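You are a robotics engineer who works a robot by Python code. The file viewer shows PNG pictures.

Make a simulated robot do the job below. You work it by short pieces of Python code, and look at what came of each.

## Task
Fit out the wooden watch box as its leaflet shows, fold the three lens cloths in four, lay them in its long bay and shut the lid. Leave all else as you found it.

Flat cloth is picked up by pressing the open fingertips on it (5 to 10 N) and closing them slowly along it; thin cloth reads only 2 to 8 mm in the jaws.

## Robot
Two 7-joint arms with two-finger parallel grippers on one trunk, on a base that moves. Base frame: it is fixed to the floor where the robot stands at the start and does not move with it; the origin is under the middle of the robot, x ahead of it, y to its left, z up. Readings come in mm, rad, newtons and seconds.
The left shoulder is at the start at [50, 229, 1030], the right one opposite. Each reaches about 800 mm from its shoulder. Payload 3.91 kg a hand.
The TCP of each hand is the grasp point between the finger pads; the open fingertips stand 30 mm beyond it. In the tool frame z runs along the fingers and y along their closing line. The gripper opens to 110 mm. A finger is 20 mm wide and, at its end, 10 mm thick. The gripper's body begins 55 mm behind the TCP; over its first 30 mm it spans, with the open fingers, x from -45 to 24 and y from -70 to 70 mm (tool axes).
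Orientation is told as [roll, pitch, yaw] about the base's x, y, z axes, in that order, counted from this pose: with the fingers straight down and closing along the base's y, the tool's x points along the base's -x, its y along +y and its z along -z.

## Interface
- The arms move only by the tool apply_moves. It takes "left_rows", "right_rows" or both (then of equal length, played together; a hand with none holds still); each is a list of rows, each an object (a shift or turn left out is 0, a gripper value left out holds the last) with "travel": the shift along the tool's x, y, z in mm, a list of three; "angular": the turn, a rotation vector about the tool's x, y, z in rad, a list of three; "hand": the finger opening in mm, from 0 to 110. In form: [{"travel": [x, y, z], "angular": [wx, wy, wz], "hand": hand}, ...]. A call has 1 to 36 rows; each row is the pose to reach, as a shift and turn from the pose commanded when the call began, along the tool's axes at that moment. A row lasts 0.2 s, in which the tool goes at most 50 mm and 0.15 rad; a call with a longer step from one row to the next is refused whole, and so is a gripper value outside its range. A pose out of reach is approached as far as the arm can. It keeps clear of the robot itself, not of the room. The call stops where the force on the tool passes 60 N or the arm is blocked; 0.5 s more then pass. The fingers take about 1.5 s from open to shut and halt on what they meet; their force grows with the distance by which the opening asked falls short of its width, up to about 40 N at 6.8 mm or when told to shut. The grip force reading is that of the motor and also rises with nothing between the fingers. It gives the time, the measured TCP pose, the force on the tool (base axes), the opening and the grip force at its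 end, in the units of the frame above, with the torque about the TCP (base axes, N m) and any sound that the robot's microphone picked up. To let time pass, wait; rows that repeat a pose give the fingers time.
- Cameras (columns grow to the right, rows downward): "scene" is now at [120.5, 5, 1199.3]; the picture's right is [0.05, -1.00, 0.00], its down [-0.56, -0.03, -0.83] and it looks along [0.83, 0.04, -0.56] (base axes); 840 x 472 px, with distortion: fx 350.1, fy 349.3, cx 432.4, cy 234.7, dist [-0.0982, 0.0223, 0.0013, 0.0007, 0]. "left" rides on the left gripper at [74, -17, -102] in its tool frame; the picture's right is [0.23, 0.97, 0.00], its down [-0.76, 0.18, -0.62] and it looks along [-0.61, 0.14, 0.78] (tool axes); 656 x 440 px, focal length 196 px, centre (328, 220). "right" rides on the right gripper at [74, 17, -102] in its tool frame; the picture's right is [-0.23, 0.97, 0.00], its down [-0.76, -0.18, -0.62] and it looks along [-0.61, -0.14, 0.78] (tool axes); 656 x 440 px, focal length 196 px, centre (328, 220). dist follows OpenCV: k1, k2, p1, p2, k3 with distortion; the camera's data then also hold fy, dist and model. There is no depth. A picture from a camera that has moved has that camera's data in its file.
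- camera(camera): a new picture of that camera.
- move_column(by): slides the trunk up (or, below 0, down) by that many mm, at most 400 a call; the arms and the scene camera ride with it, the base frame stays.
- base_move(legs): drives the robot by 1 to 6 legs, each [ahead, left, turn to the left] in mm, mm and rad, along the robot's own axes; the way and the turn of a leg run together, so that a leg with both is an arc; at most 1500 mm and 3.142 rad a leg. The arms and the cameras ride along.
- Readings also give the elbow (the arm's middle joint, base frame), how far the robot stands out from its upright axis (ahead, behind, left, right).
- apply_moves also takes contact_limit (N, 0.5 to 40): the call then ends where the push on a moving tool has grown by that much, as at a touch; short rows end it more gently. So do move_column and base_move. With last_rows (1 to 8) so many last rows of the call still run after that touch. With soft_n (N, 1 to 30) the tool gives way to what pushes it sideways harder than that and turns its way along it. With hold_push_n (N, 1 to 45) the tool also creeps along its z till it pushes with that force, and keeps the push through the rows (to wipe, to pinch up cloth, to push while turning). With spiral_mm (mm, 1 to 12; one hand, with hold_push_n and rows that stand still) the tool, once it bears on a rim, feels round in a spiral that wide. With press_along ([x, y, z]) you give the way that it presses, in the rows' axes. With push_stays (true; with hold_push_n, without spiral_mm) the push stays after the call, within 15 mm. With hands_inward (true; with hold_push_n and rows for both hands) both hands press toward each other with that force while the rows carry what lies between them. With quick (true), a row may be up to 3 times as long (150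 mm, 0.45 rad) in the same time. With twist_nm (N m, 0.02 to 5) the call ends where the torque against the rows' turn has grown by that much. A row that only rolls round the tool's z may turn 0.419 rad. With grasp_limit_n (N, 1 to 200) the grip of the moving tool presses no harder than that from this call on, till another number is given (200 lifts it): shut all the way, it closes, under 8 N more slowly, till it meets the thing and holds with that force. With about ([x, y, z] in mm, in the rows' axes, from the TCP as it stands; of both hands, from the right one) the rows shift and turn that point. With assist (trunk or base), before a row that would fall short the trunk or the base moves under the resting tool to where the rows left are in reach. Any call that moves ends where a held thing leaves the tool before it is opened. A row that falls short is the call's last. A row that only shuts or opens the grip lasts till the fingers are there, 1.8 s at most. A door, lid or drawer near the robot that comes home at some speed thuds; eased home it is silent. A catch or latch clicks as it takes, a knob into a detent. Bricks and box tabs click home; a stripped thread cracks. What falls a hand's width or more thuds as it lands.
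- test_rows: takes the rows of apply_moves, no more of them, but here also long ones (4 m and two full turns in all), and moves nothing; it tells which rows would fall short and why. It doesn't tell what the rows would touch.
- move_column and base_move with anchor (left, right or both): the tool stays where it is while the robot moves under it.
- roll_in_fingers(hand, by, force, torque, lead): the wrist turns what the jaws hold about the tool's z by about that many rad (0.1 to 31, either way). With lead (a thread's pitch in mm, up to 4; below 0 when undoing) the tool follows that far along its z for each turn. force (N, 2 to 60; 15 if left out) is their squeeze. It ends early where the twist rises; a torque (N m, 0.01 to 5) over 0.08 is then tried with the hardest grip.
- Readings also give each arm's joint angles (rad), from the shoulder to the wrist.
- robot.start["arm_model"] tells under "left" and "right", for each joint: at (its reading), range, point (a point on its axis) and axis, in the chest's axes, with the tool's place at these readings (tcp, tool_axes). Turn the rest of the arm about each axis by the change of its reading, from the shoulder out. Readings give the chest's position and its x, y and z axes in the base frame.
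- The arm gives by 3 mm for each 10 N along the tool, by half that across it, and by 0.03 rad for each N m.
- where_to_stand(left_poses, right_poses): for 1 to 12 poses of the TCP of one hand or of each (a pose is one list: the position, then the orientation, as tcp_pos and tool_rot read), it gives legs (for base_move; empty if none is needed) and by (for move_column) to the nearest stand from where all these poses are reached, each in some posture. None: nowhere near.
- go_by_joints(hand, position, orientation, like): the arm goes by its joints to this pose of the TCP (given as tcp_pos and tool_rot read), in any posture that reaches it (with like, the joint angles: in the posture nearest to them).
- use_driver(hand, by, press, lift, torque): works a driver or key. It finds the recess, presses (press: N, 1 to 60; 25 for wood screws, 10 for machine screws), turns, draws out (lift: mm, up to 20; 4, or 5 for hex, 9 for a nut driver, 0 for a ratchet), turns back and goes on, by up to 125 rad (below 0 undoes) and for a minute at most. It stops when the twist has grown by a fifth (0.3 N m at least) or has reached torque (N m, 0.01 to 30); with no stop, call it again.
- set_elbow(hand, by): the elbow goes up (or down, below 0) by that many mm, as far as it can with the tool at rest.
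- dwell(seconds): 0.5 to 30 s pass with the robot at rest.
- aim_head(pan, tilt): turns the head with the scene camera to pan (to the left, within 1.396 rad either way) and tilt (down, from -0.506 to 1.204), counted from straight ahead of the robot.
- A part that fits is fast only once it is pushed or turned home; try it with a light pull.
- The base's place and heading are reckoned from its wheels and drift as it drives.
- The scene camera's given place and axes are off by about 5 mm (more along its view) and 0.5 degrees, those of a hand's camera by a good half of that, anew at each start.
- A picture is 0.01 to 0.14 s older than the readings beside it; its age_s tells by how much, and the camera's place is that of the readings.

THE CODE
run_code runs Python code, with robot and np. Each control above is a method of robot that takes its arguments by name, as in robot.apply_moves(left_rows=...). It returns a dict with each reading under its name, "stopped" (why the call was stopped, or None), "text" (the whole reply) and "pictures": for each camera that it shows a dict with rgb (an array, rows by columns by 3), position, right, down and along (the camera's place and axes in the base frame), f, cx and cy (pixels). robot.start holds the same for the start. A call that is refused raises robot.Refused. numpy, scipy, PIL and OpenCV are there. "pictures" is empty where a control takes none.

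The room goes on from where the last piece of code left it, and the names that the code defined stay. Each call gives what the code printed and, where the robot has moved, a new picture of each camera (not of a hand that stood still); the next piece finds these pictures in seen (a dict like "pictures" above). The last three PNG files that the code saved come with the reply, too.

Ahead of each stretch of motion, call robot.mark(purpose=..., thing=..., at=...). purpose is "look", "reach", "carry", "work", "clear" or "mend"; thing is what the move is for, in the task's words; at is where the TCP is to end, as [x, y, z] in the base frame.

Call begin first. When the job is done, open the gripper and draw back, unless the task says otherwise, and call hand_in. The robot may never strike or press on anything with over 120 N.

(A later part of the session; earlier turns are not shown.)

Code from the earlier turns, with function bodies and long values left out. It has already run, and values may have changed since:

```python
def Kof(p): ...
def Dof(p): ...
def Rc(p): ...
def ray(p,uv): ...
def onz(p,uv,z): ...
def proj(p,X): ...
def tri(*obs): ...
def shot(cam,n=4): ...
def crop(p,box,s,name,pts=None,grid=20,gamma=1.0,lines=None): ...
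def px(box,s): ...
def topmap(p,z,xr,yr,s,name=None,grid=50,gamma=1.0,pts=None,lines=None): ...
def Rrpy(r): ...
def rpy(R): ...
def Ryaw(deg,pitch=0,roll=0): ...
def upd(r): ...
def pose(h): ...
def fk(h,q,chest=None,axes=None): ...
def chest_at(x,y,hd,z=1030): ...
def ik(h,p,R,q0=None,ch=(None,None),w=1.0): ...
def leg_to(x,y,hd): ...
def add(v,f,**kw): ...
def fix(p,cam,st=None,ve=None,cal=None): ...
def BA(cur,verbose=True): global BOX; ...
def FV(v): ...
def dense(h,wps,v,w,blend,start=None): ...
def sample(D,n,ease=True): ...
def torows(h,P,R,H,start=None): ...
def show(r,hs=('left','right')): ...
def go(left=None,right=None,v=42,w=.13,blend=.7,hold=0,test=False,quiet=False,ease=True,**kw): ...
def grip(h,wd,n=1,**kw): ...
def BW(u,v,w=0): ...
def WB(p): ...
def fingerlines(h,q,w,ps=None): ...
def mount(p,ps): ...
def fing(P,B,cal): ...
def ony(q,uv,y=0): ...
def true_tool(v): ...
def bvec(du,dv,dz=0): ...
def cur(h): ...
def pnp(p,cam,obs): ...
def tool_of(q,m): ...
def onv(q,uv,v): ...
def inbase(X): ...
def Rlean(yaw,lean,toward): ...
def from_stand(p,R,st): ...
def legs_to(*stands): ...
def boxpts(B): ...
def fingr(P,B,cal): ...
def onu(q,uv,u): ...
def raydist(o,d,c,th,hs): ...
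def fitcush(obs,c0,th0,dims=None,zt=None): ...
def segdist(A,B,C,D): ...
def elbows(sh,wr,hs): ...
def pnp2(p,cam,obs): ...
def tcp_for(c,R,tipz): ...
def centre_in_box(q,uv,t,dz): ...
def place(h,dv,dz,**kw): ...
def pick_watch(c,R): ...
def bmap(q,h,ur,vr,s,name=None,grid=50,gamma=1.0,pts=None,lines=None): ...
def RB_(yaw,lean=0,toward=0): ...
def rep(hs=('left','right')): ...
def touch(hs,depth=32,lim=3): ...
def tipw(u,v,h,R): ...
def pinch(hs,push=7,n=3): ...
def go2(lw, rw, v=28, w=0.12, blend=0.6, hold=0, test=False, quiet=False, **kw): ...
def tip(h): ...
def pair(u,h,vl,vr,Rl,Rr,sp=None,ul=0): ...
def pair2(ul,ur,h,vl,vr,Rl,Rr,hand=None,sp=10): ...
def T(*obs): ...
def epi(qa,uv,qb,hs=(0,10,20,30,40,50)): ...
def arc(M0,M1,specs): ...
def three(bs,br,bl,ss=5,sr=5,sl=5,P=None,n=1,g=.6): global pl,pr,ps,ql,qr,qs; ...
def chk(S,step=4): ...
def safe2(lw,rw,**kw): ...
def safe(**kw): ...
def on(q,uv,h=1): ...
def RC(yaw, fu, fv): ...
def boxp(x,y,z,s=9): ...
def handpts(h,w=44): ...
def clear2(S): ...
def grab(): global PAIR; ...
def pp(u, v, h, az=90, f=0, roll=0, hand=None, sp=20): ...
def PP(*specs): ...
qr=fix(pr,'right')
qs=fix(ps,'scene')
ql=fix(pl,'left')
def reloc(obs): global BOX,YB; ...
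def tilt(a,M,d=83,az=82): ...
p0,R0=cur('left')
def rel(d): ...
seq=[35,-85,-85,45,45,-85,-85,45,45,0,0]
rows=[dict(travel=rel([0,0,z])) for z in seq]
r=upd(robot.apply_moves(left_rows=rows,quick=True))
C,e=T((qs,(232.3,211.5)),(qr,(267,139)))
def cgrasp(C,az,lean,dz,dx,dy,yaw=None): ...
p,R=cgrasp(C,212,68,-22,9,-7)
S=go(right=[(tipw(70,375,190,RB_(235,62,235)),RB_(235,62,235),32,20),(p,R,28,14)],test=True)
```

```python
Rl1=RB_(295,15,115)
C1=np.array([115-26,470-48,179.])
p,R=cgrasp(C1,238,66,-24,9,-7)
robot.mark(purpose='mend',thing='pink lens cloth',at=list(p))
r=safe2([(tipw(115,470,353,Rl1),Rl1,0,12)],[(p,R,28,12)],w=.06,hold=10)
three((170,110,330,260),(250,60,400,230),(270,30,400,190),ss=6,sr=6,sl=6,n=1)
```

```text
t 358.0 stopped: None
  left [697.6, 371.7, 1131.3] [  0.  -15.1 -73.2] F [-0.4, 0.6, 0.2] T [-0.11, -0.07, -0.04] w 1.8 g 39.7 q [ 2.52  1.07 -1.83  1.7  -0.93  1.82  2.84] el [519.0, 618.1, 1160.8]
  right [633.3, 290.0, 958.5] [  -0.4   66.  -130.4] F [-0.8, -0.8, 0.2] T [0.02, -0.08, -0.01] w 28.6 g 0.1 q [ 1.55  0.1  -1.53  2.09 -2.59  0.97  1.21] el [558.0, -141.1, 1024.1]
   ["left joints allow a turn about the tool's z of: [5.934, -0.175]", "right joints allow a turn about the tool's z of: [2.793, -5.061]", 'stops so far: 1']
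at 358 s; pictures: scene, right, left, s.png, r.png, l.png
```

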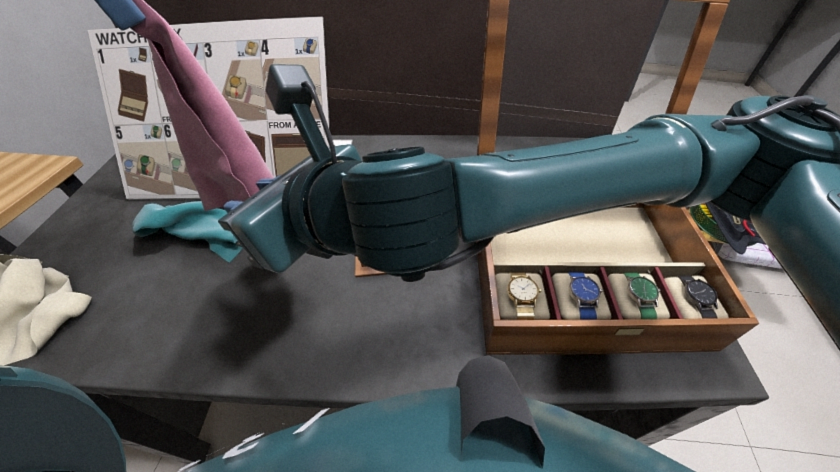

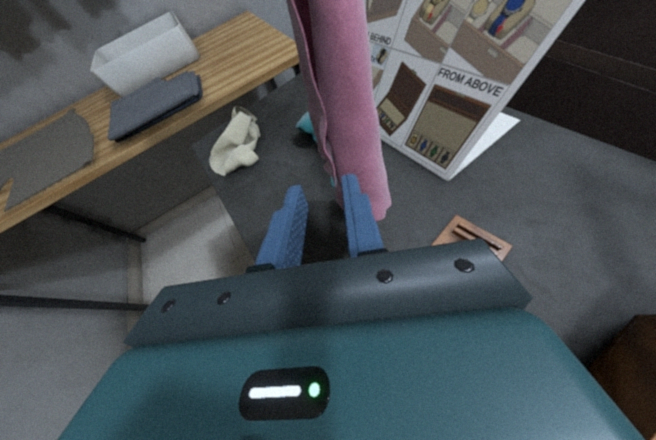

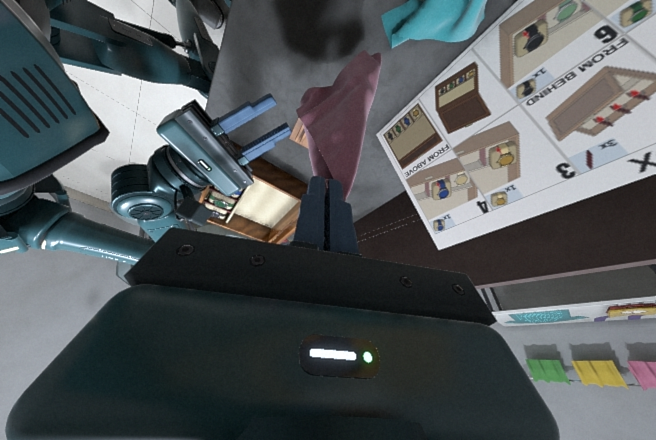

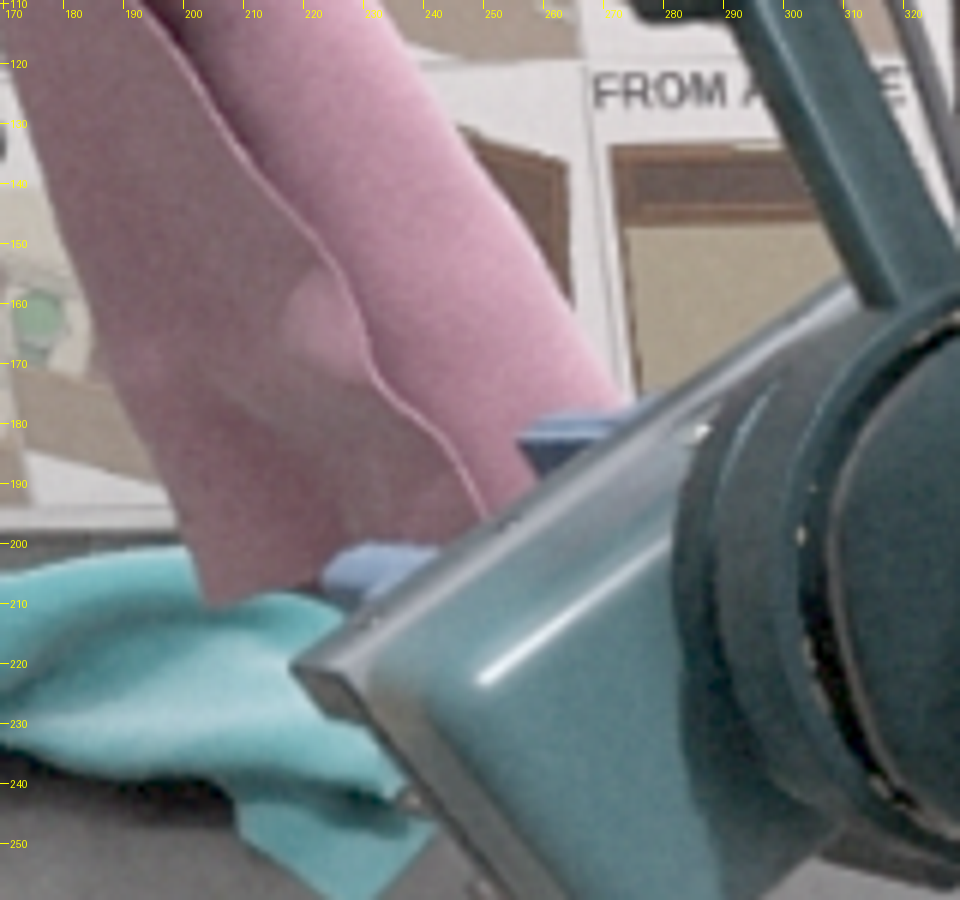

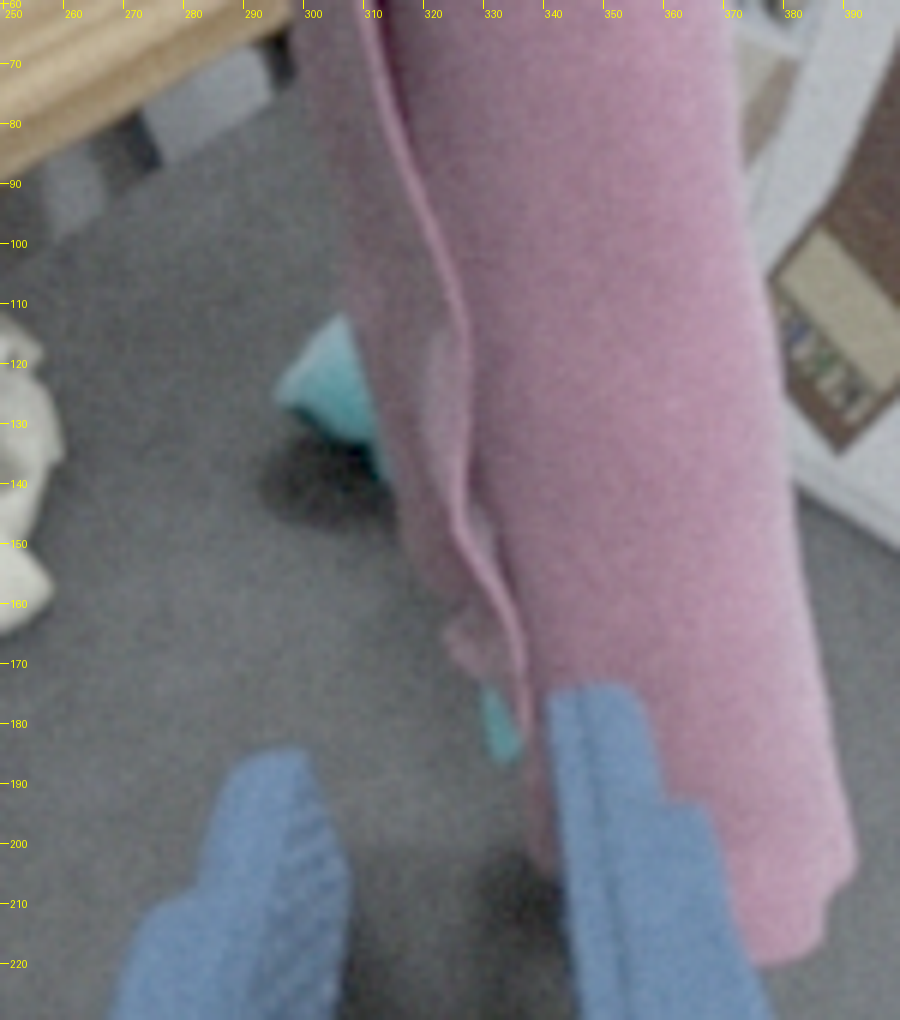

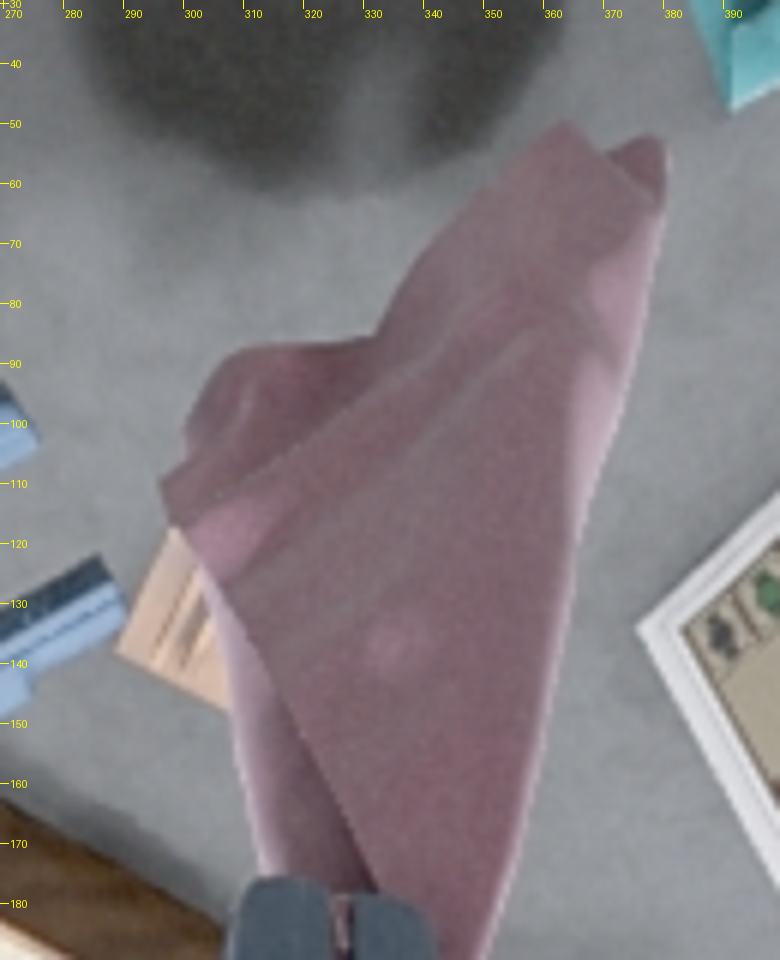

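```python
three(None,(290,110,400,230),(270,70,360,160),sr=8,sl=9,n=4)
def intool(h,Cb):
    p,R=pose(h);return (R.T@(BW(*Cb)-p-30*R[:,2])).round(1)
for a,b in [((337,184),(296,110)),((326,146),(299,117)),((327,115),(304,126))]:
    C,e=T((qr,a),(ql,b));print(C,e,intool('right',C))
C,e=T((qs,(231,171)),(qr,(326,146)));print(C,e,intool('right',C))
C,e=T((qs,(244,184)),(qr,(335,164)));print(C,e,intool('right',C))
p,R=pose('right')
print(proj(ql,[p+30*R[:,2]+14*R[:,1]*s+10*R[:,0] for s in(-1,1)]),proj(qr,[p+30*R[:,2]+14*R[:,1]*s+10*R[:,0] for s in(-1,1)]))
```

```text
[ 88.5 420.4 180.4] [1.1 1.1] [-8.5  6.7 22.7]
[ 92.9 430.8 212.2] [1.6 1.6] [25.1  4.8 19.9]
[101.2 434.3 230.4] [1.9 1.9] [44.8 10.  19.3]
[ 95.2 433.2 212.6] [2. 2.] [26.8  5.5 22.8]
[ 95.8 427.2 195.5] [0.8 0.8] [ 9.3  9.2 25.3]
[[276.37  107.811]
 [287.535 128.317]] [[303.47  183.479]
 [341.902 175.132]]
at 360 s; pictures: r.png, l.png
```

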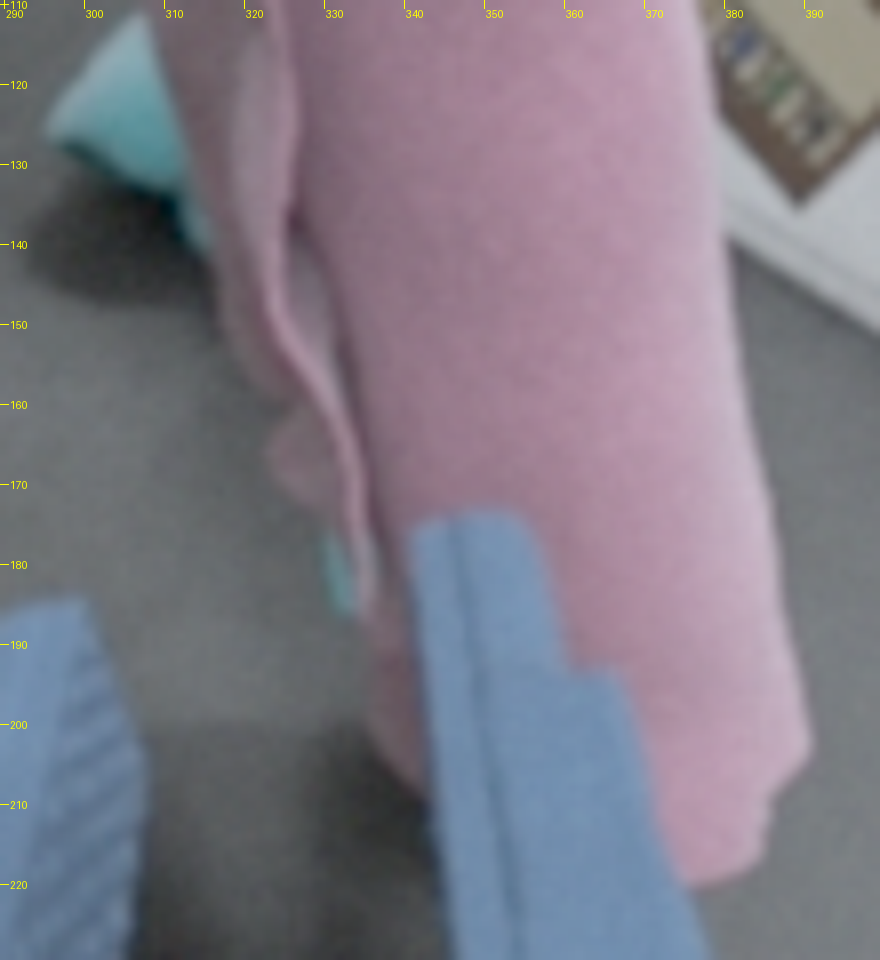

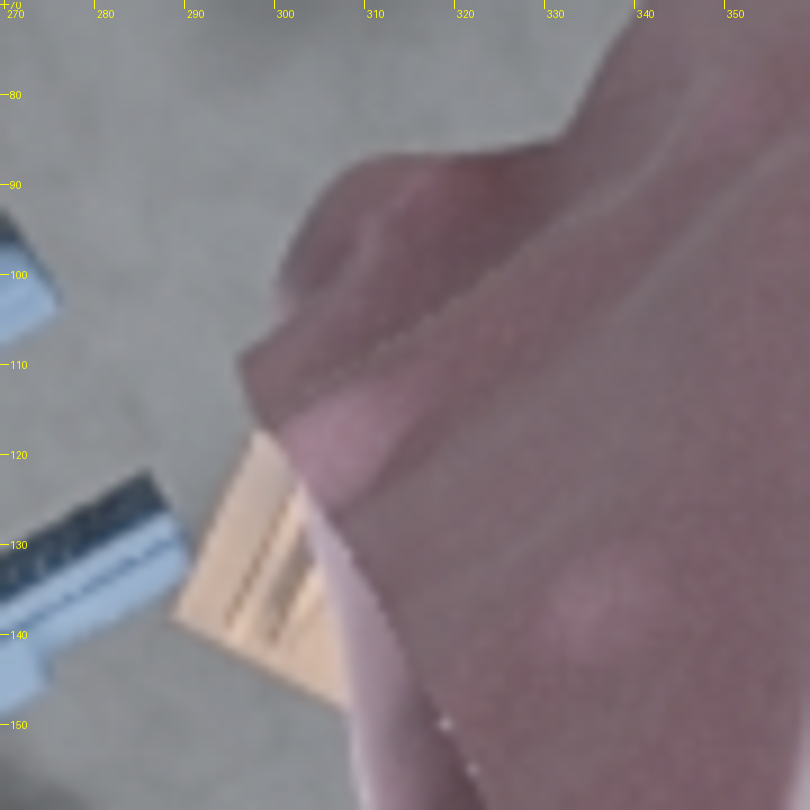

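```python
p,R=cur('right')
p2=p+R@np.array([0,-1,41.])
robot.mark(purpose='mend',thing='pink lens cloth',at=list(p2))
r=safe(right=[(p2,R,28,10)],hold=1)
three(None,(280,110,400,240),(270,60,370,160),sr=7,sl=9,n=1)
```

```text
t 361.4 stopped: None
  right [656.2, 320.1, 941.3] [  -0.4   66.  -130.4] F [-1.2, -0.8, 0.1] T [0.03, -0.1, -0.03] w 28.6 g 0.0 q [ 1.52  0.01 -1.57  1.94 -2.63  0.92  1.2 ] el [564.0, -113.0, 1014.0]
   ["right joints allow a turn about the tool's z of: [2.793, -5.061]", 'stops so far: 1']
at 362 s; pictures: scene, right, r.png, l.png
```

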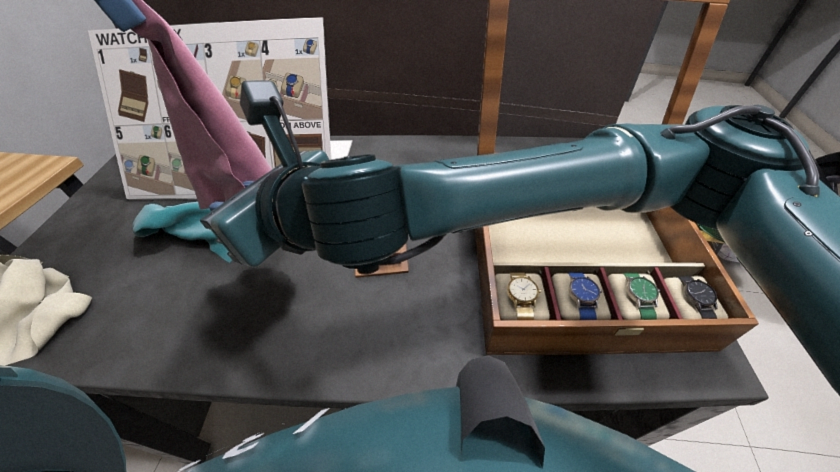

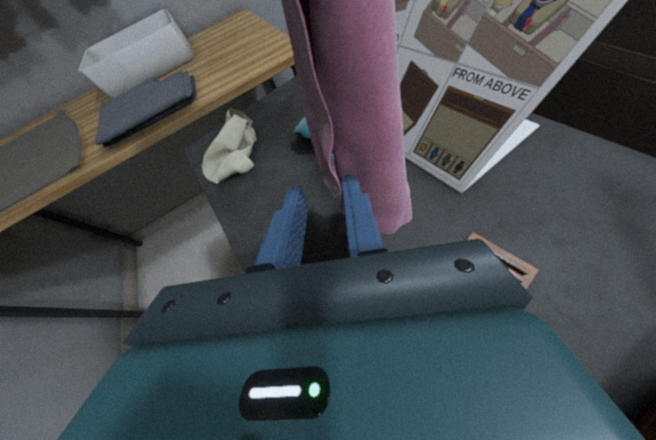

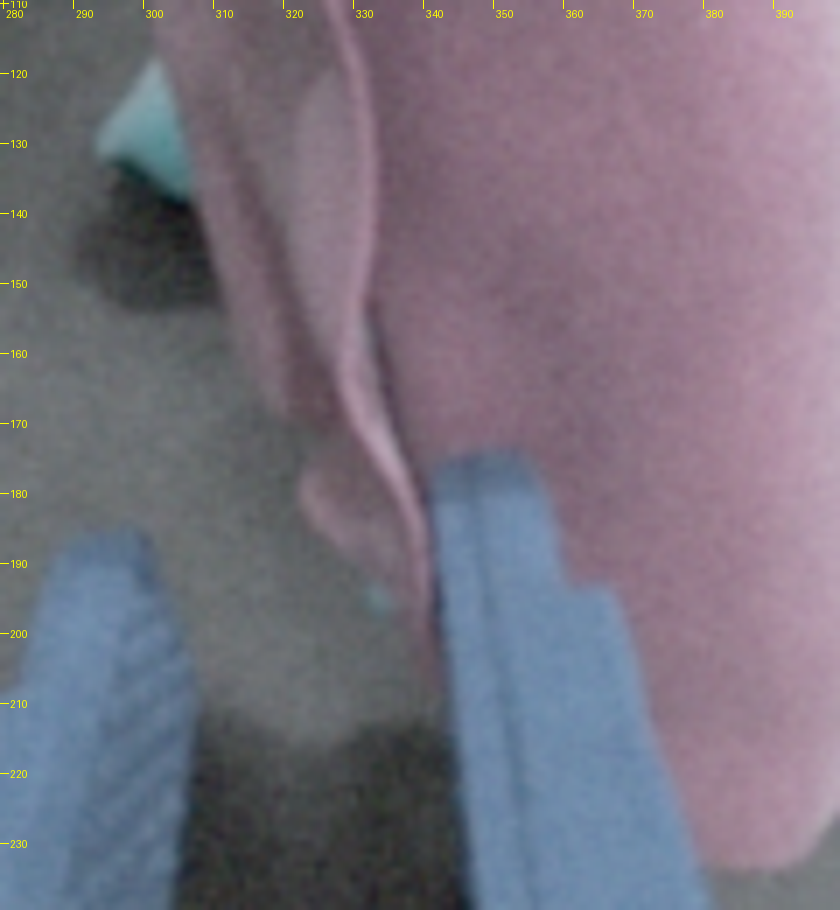

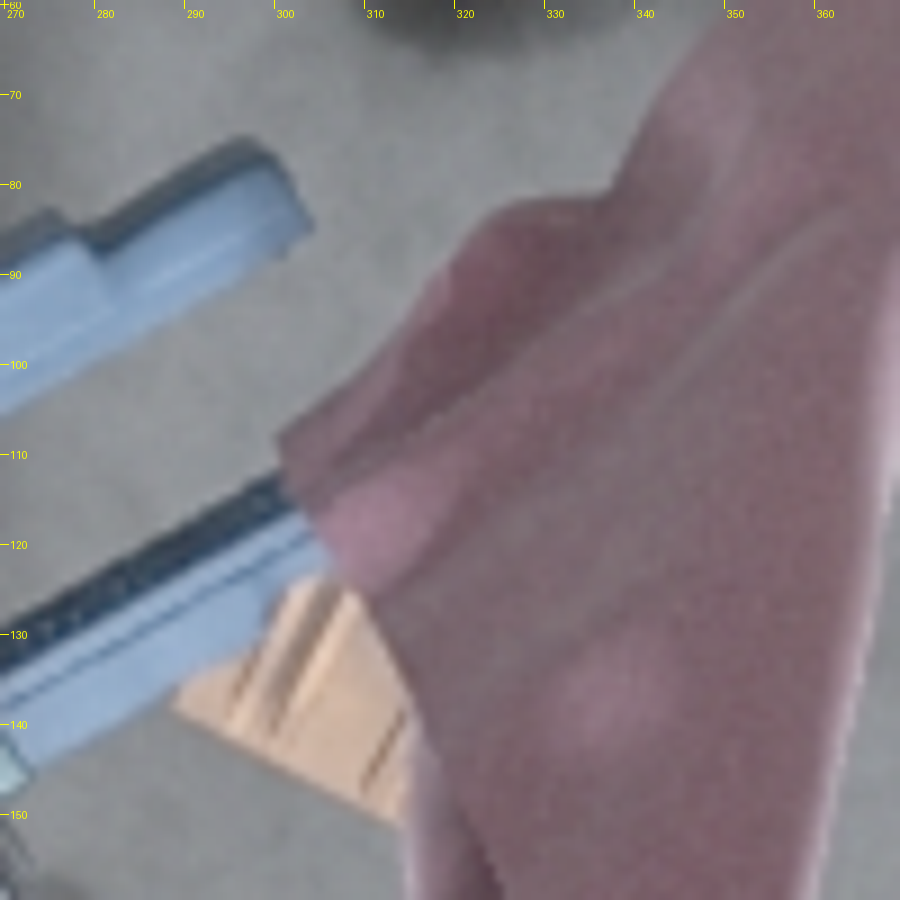

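```python
p,R=cur('right')
r=go(right=[(p+R@np.array([0,2,6.]),R,24,6),(p+R@np.array([0,9,7.]),R,0,4)],hold=3,ease=False)
three(None,(280,110,400,240),(270,60,370,160),sr=7,sl=9,n=1)
```

```text
t 363.9 stopped: None
  right [667.1, 318.8, 938.3] [  -0.4   66.  -130.5] F [-1.0, -0.7, -0.2] T [0.05, -0.12, -0.02] w 1.8 g 39.6 q [ 1.52  0.01 -1.57  1.9  -2.63  0.88  1.18] el [563.0, -115.1, 1012.0]
   ["right joints allow a turn about the tool's z of: [2.793, -5.061]", 'stops so far: 1']
at 364 s; pictures: scene, right, r.png, l.png
```

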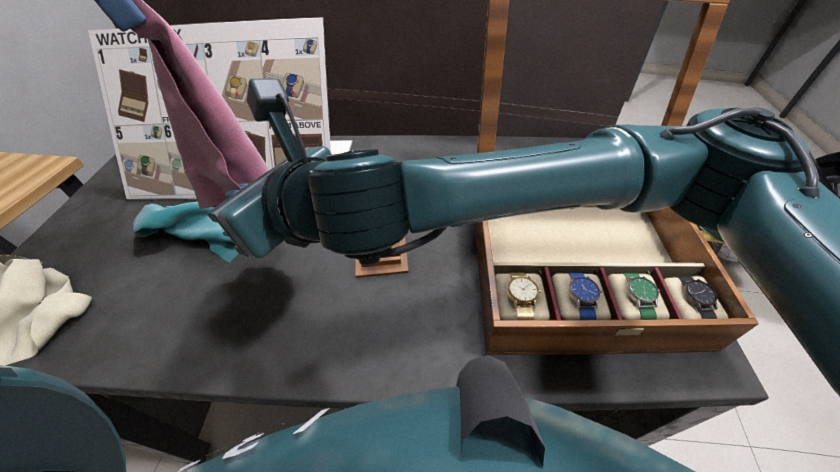

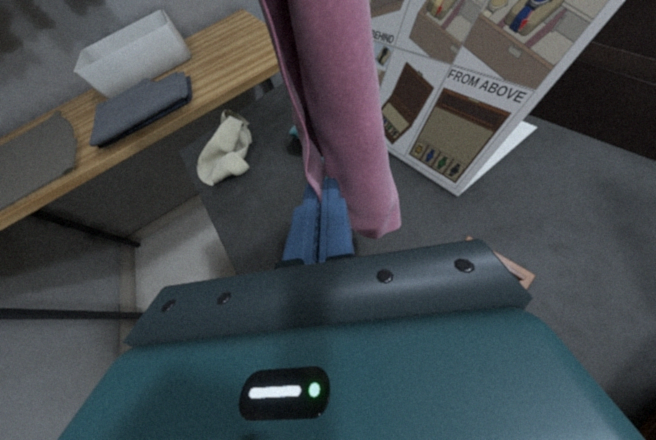

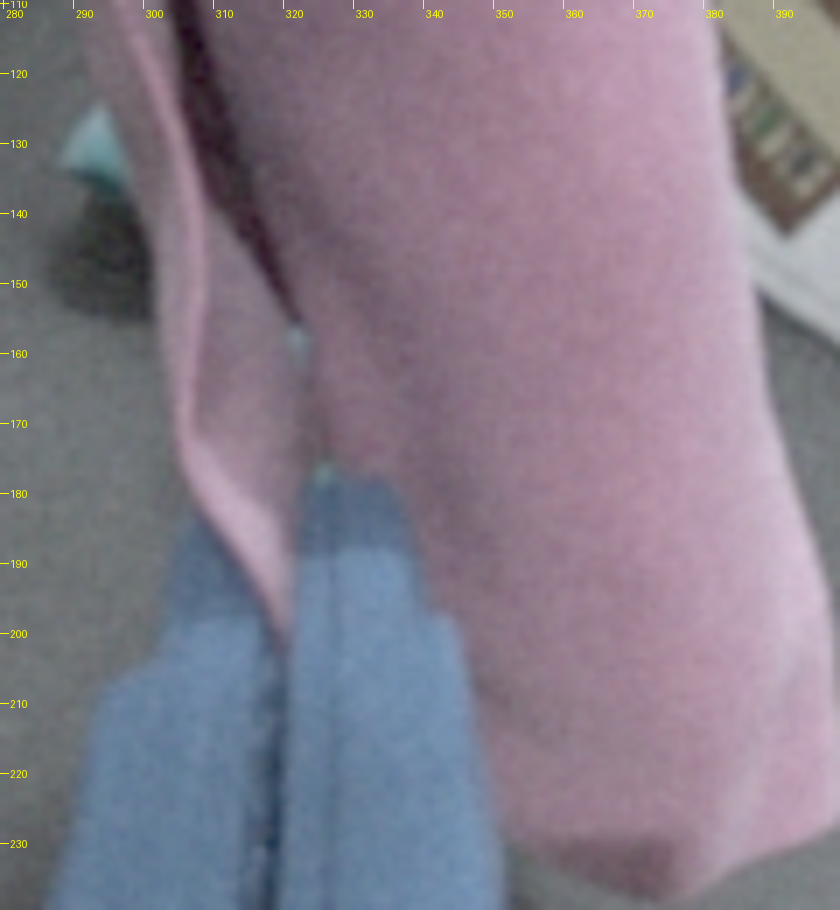

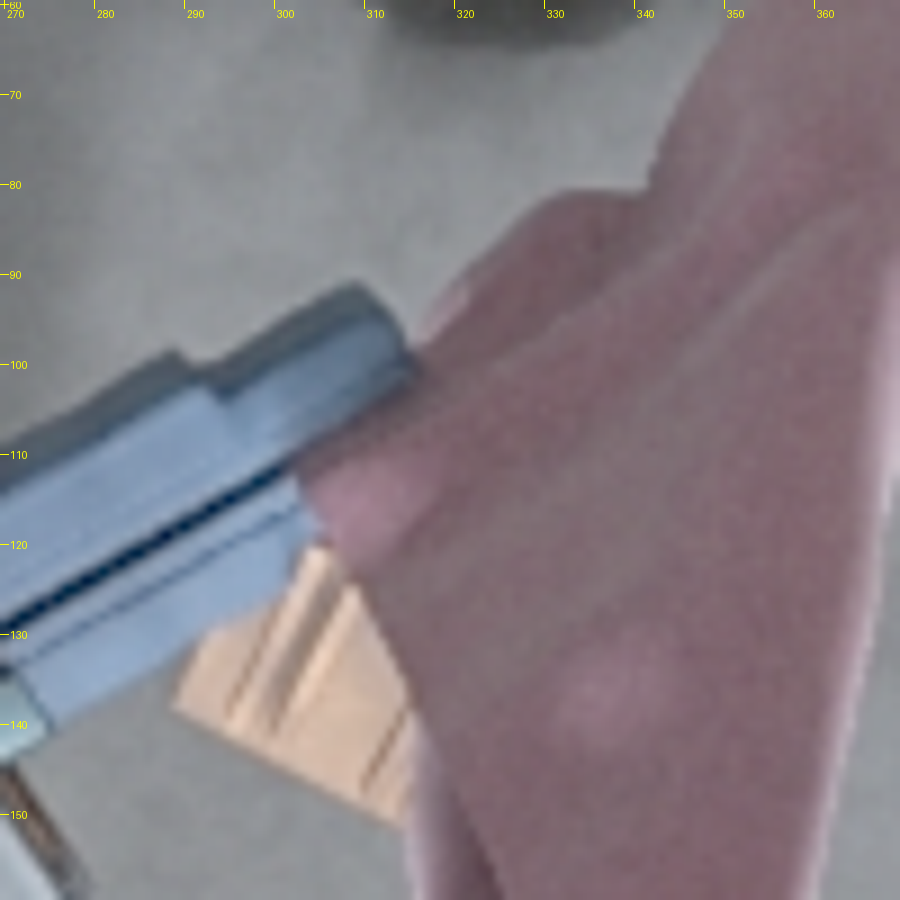

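```python
Rl2=RB_(268,12,90);Rr2=RB_(270,12,-90)
Ra=RB_(280,14,100);Rb=RB_(255,42,255)
robot.mark(purpose='work',thing='pink lens cloth',at=list(tipw(112,600,275,Rl2)))
r=safe2([(tipw(113,530,335,Ra),Ra,0,20),(tipw(112,600,275,Rl2),Rl2,0,20)],[(tipw(105,400,218,Rb),Rb,0,20),(tipw(112,390,275,Rr2),Rr2,0,20)],hold=8)
rep()
three((20,40,360,330),None,None,ss=3)
```

```text
t 367.8 stopped: None
  left [716.7, 499.5, 1053.7] [   0.3  -11.7 -100. ] F [-0.2, -0.1, 0.4] T [-0.08, -0.04, 0.05] w 1.8 g 40.5 q [ 2.38  1.34 -1.83  1.64 -1.14  1.99  2.05] el [493.1, 661.0, 1088.9]
  right [684.7, 279.5, 1053.3] [  0.2  12.  -98.1] F [-0.5, 0.5, 0.0] T [-0.01, -0.05, -0.09] w 1.8 g 39.8 q [ 2.04 -0.3  -1.44  0.97 -1.12  1.6  -0.31] el [534.1, -12.1, 1162.1]
   ["left joints allow a turn about the tool's z of: [5.061, -0.873]", "right joints allow a turn about the tool's z of: [3.491, -2.618]", 'stops so far: 1']
left box [112.1 605.1 304.8] yaw 268.2 w 1.8 F [-0.2, -0.1, 0.4] el [-132.  733.  340.]
right box [111.7 382.8 304.4] yaw 270.1 w 1.8 F [-0.5, 0.5, 0.0] el [  4.  73. 413.]
at 368 s; pictures: scene, right, left, s.png
```

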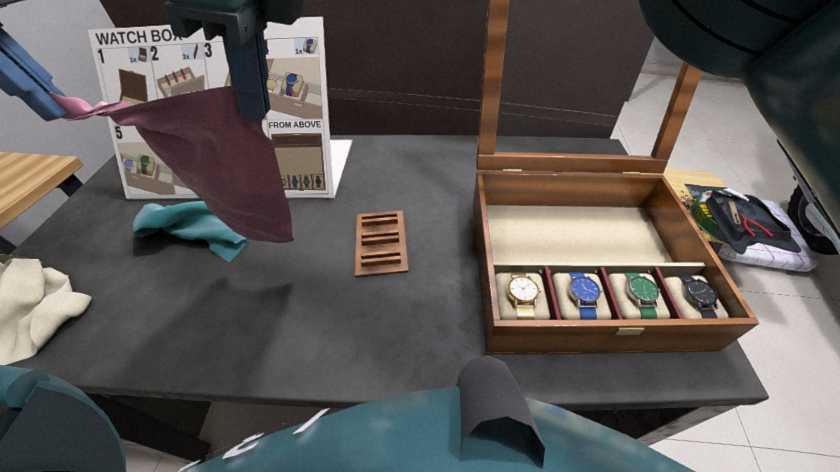

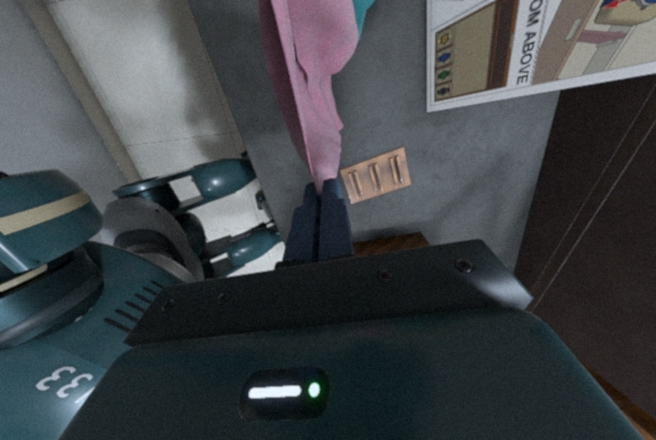

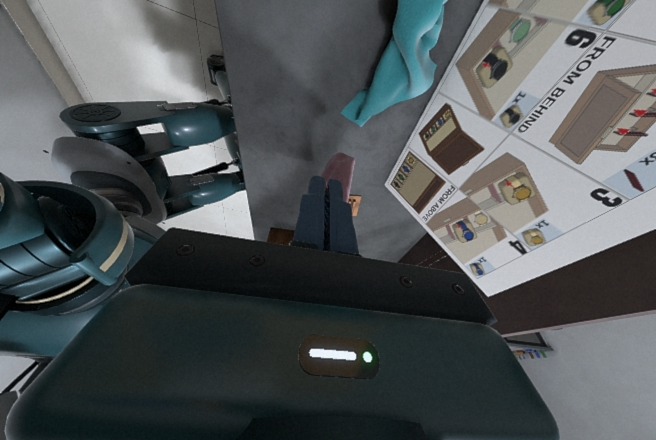

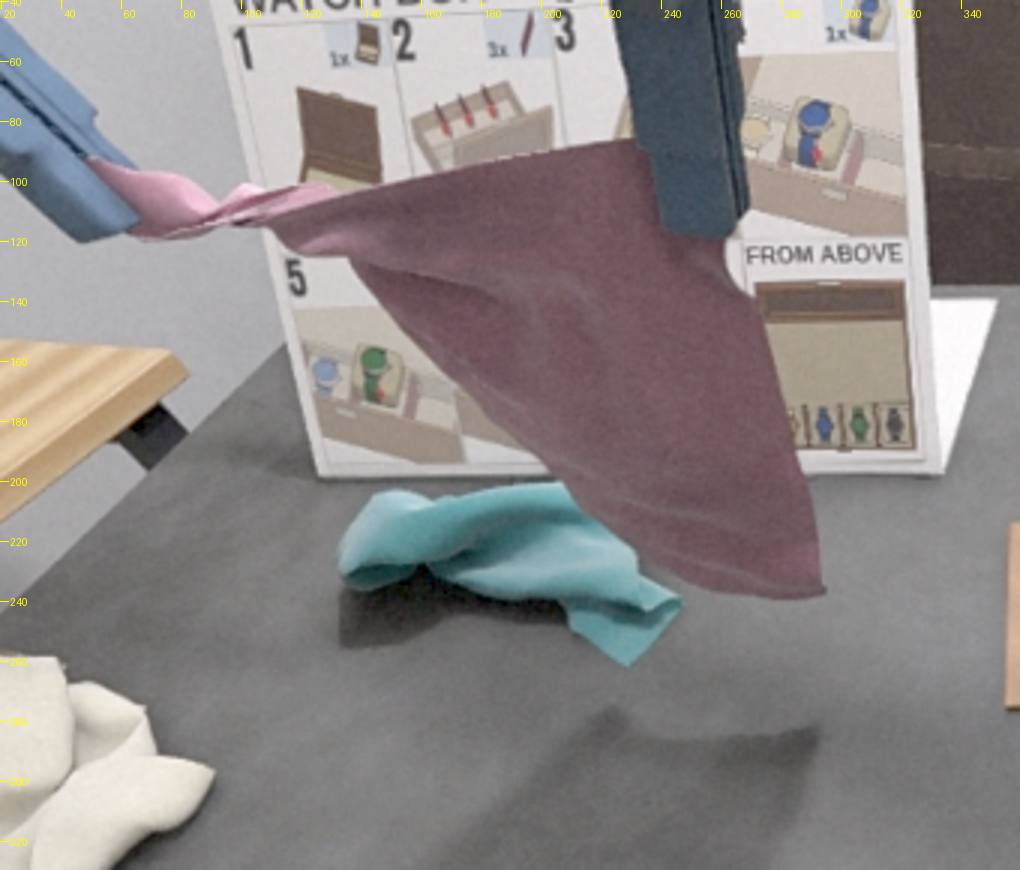

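```python
three((30,70,170,150),(230,0,400,200),(290,135,380,205),ss=8,sr=5,sl=10,n=4,g=.7)
```

```text
at 368 s; pictures: s.png, r.png, l.png
```

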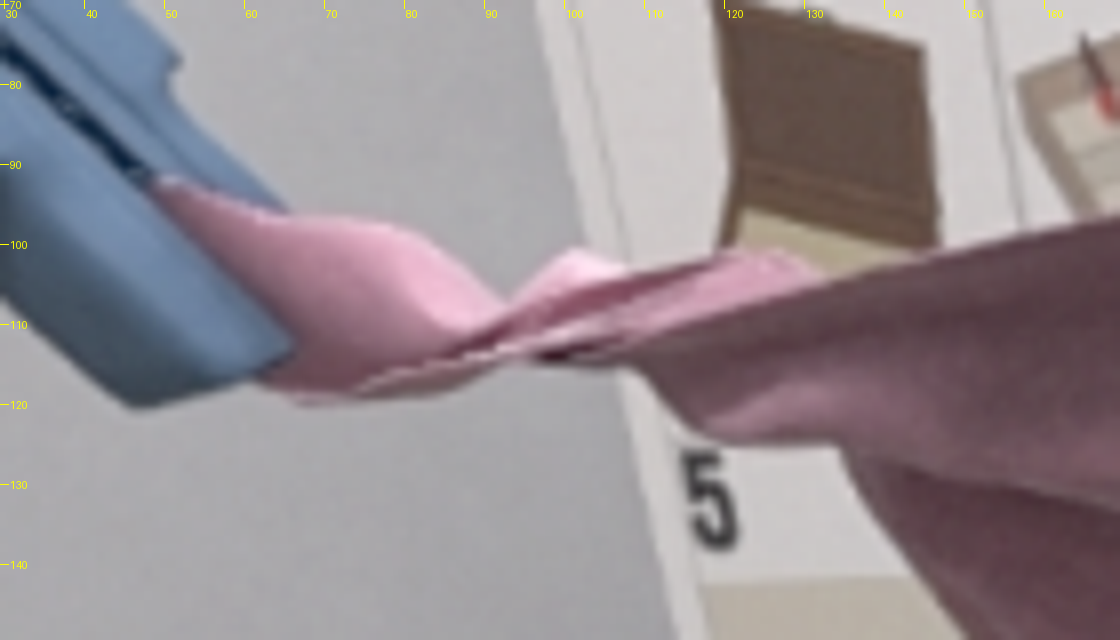

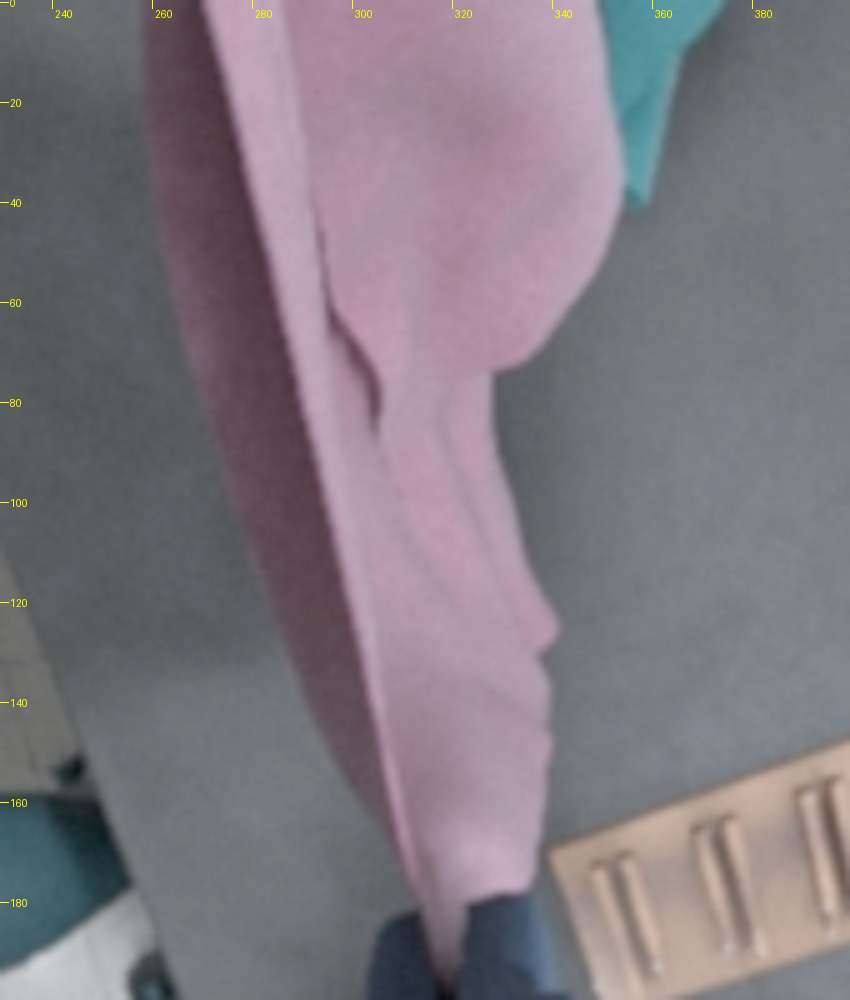

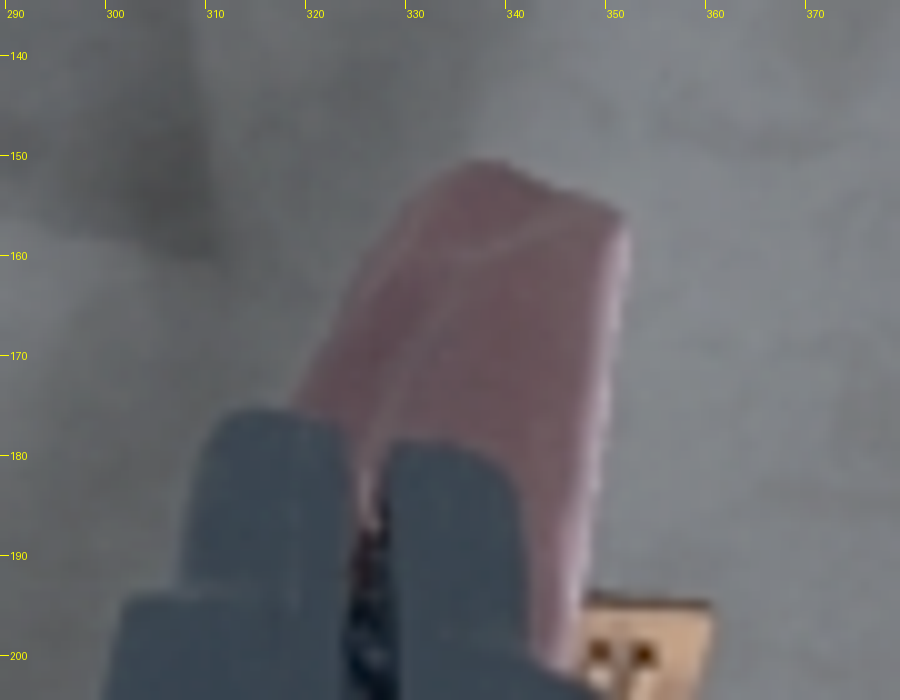

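```python
Rr3=RB_(268,10,-92);Rl3=RB_(272,64,92);Rlm=RB_(270,40,90)
lw=[(tipw(112,560,230,Rlm),Rlm,0,20),(tipw(112,490,172,Rl3),Rl3,0,20),(tipw(112,492,171,Rl3),Rl3,34,20),(tipw(112,530,170,Rl3),Rl3,34,16)]
rw=[(tipw(112,395,320,Rr3),Rr3,0,20),(tipw(112,400,348,Rr3),Rr3,0,20),(tipw(112,400,349,Rr3),Rr3,0,20),(tipw(112,400,350,Rr3),Rr3,0,16)]
robot.mark(purpose='mend',thing='pink lens cloth',at=list(lw[-1][0]))
r=safe2(lw,rw,hold=12)
three((130,20,380,300),None,(230,40,440,250),ss=3.6,sl=4.5)
```

```text
NOT RUN 27 rows; right hand would fall short: row 4, 5, 6, 7, 8, 9, 10, 11, 12, 13, 14, 15, 16, 17, 18, 19, 20, 21, 22, 23, 24, 25, 26, 27 (row 4: the arm would meet the robot's body; short by 5.0 mm and 0.0 rad; the last pose is in reach with the trunk moved by 100.0 mm; with assist the robot looks for a place from which the rows are in reach)
at 368 s; pictures: scene, s.png, l.png
```

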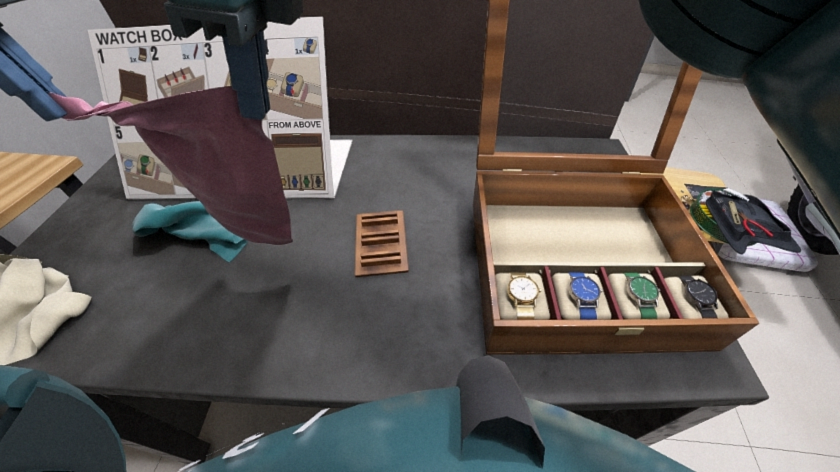

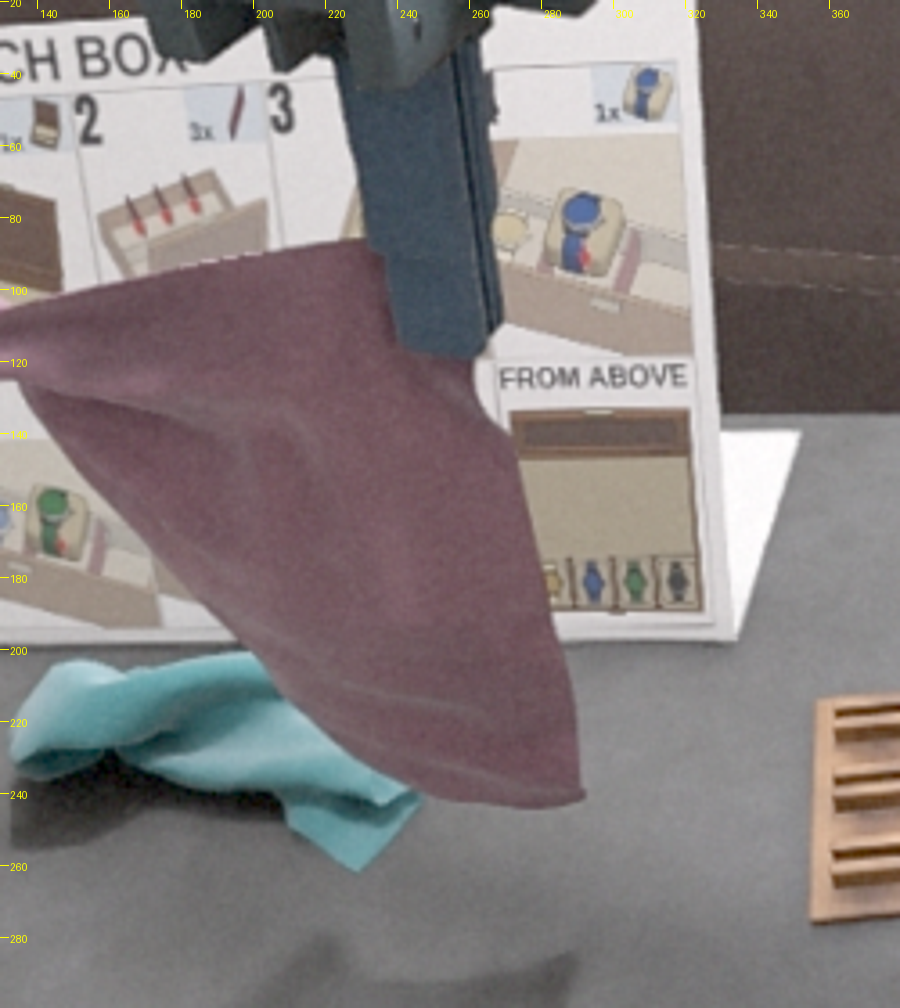

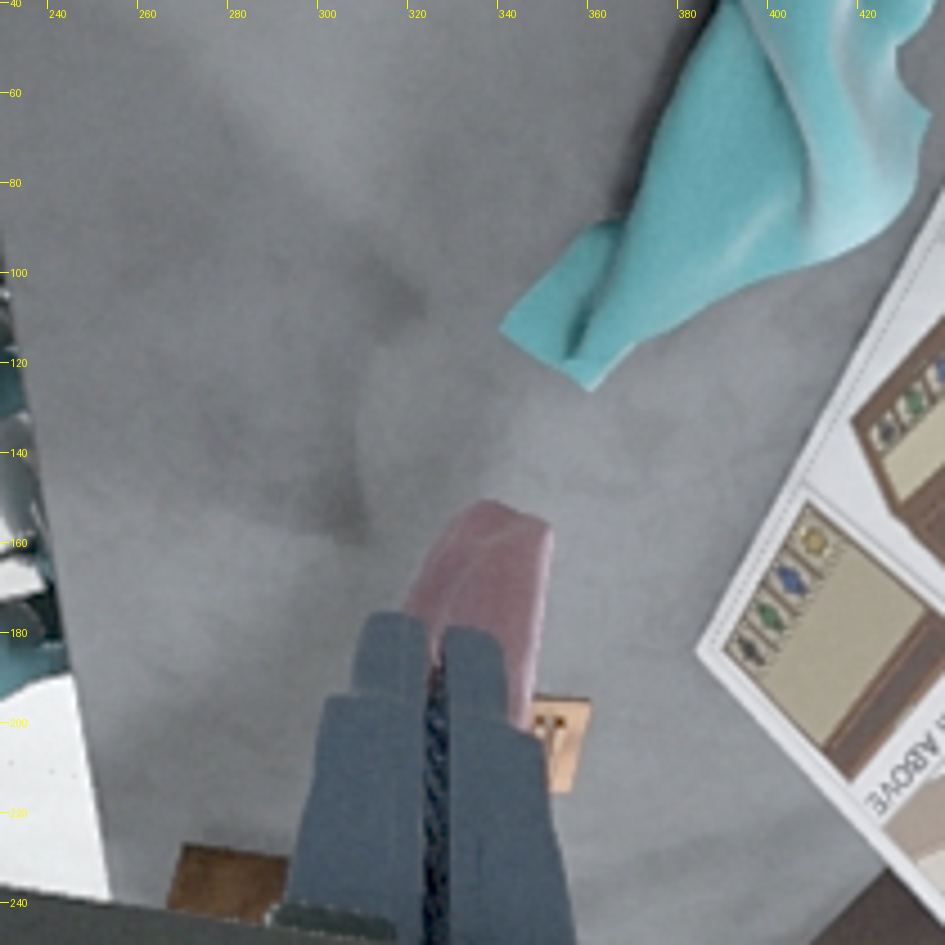

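```python
Rr3=RB_(262,10,-98)
lw=[(tipw(108,525,230,Rlm),Rlm,0,20),(tipw(105,440,175,Rl3),Rl3,0,20),(tipw(105,442,174,Rl3),Rl3,34,20),(tipw(105,485,172,Rl3),Rl3,34,16)]
rw=[(tipw(108,360,315,Rr3),Rr3,0,20),(tipw(105,348,350,Rr3),Rr3,0,20),(tipw(105,348,351,Rr3),Rr3,0,20),(tipw(105,348,352,Rr3),Rr3,0,16)]
robot.mark(purpose='mend',thing='pink lens cloth',at=list(lw[-1][0]))
r=safe2(lw,rw,hold=12)
three((150,0,400,300),(220,0,420,200),(230,40,440,250),ss=3.4,sl=4.5)
```

```text
t 374.0 stopped: None
  left [695.4, 407.3, 934.9] [ -0.3 -64.  -96. ] F [-1.4, 0.3, 0.3] T [0.0, -0.08, 0.23] w 34.3 g 0.0 q [ 1.95  1.63 -1.96  1.84 -0.5   1.27  1.71] el [435.0, 688.2, 1020.8]
  right [672.0, 240.5, 1130.8] [   0.1    9.8 -106.1] F [-0.4, 0.3, 0.0] T [-0.04, -0.04, -0.05] w 1.8 g 40.2 q [ 2.18 -0.24 -1.38  0.9  -1.06  1.77 -0.21] el [513.0, -24.0, 1201.9]
   ["left joints allow a turn about the tool's z of: [4.712, -1.222]", "right joints allow a turn about the tool's z of: [3.491, -2.793]", 'stops so far: 1']
at 374 s; pictures: scene, right, left, s.png, r.png, l.png
```

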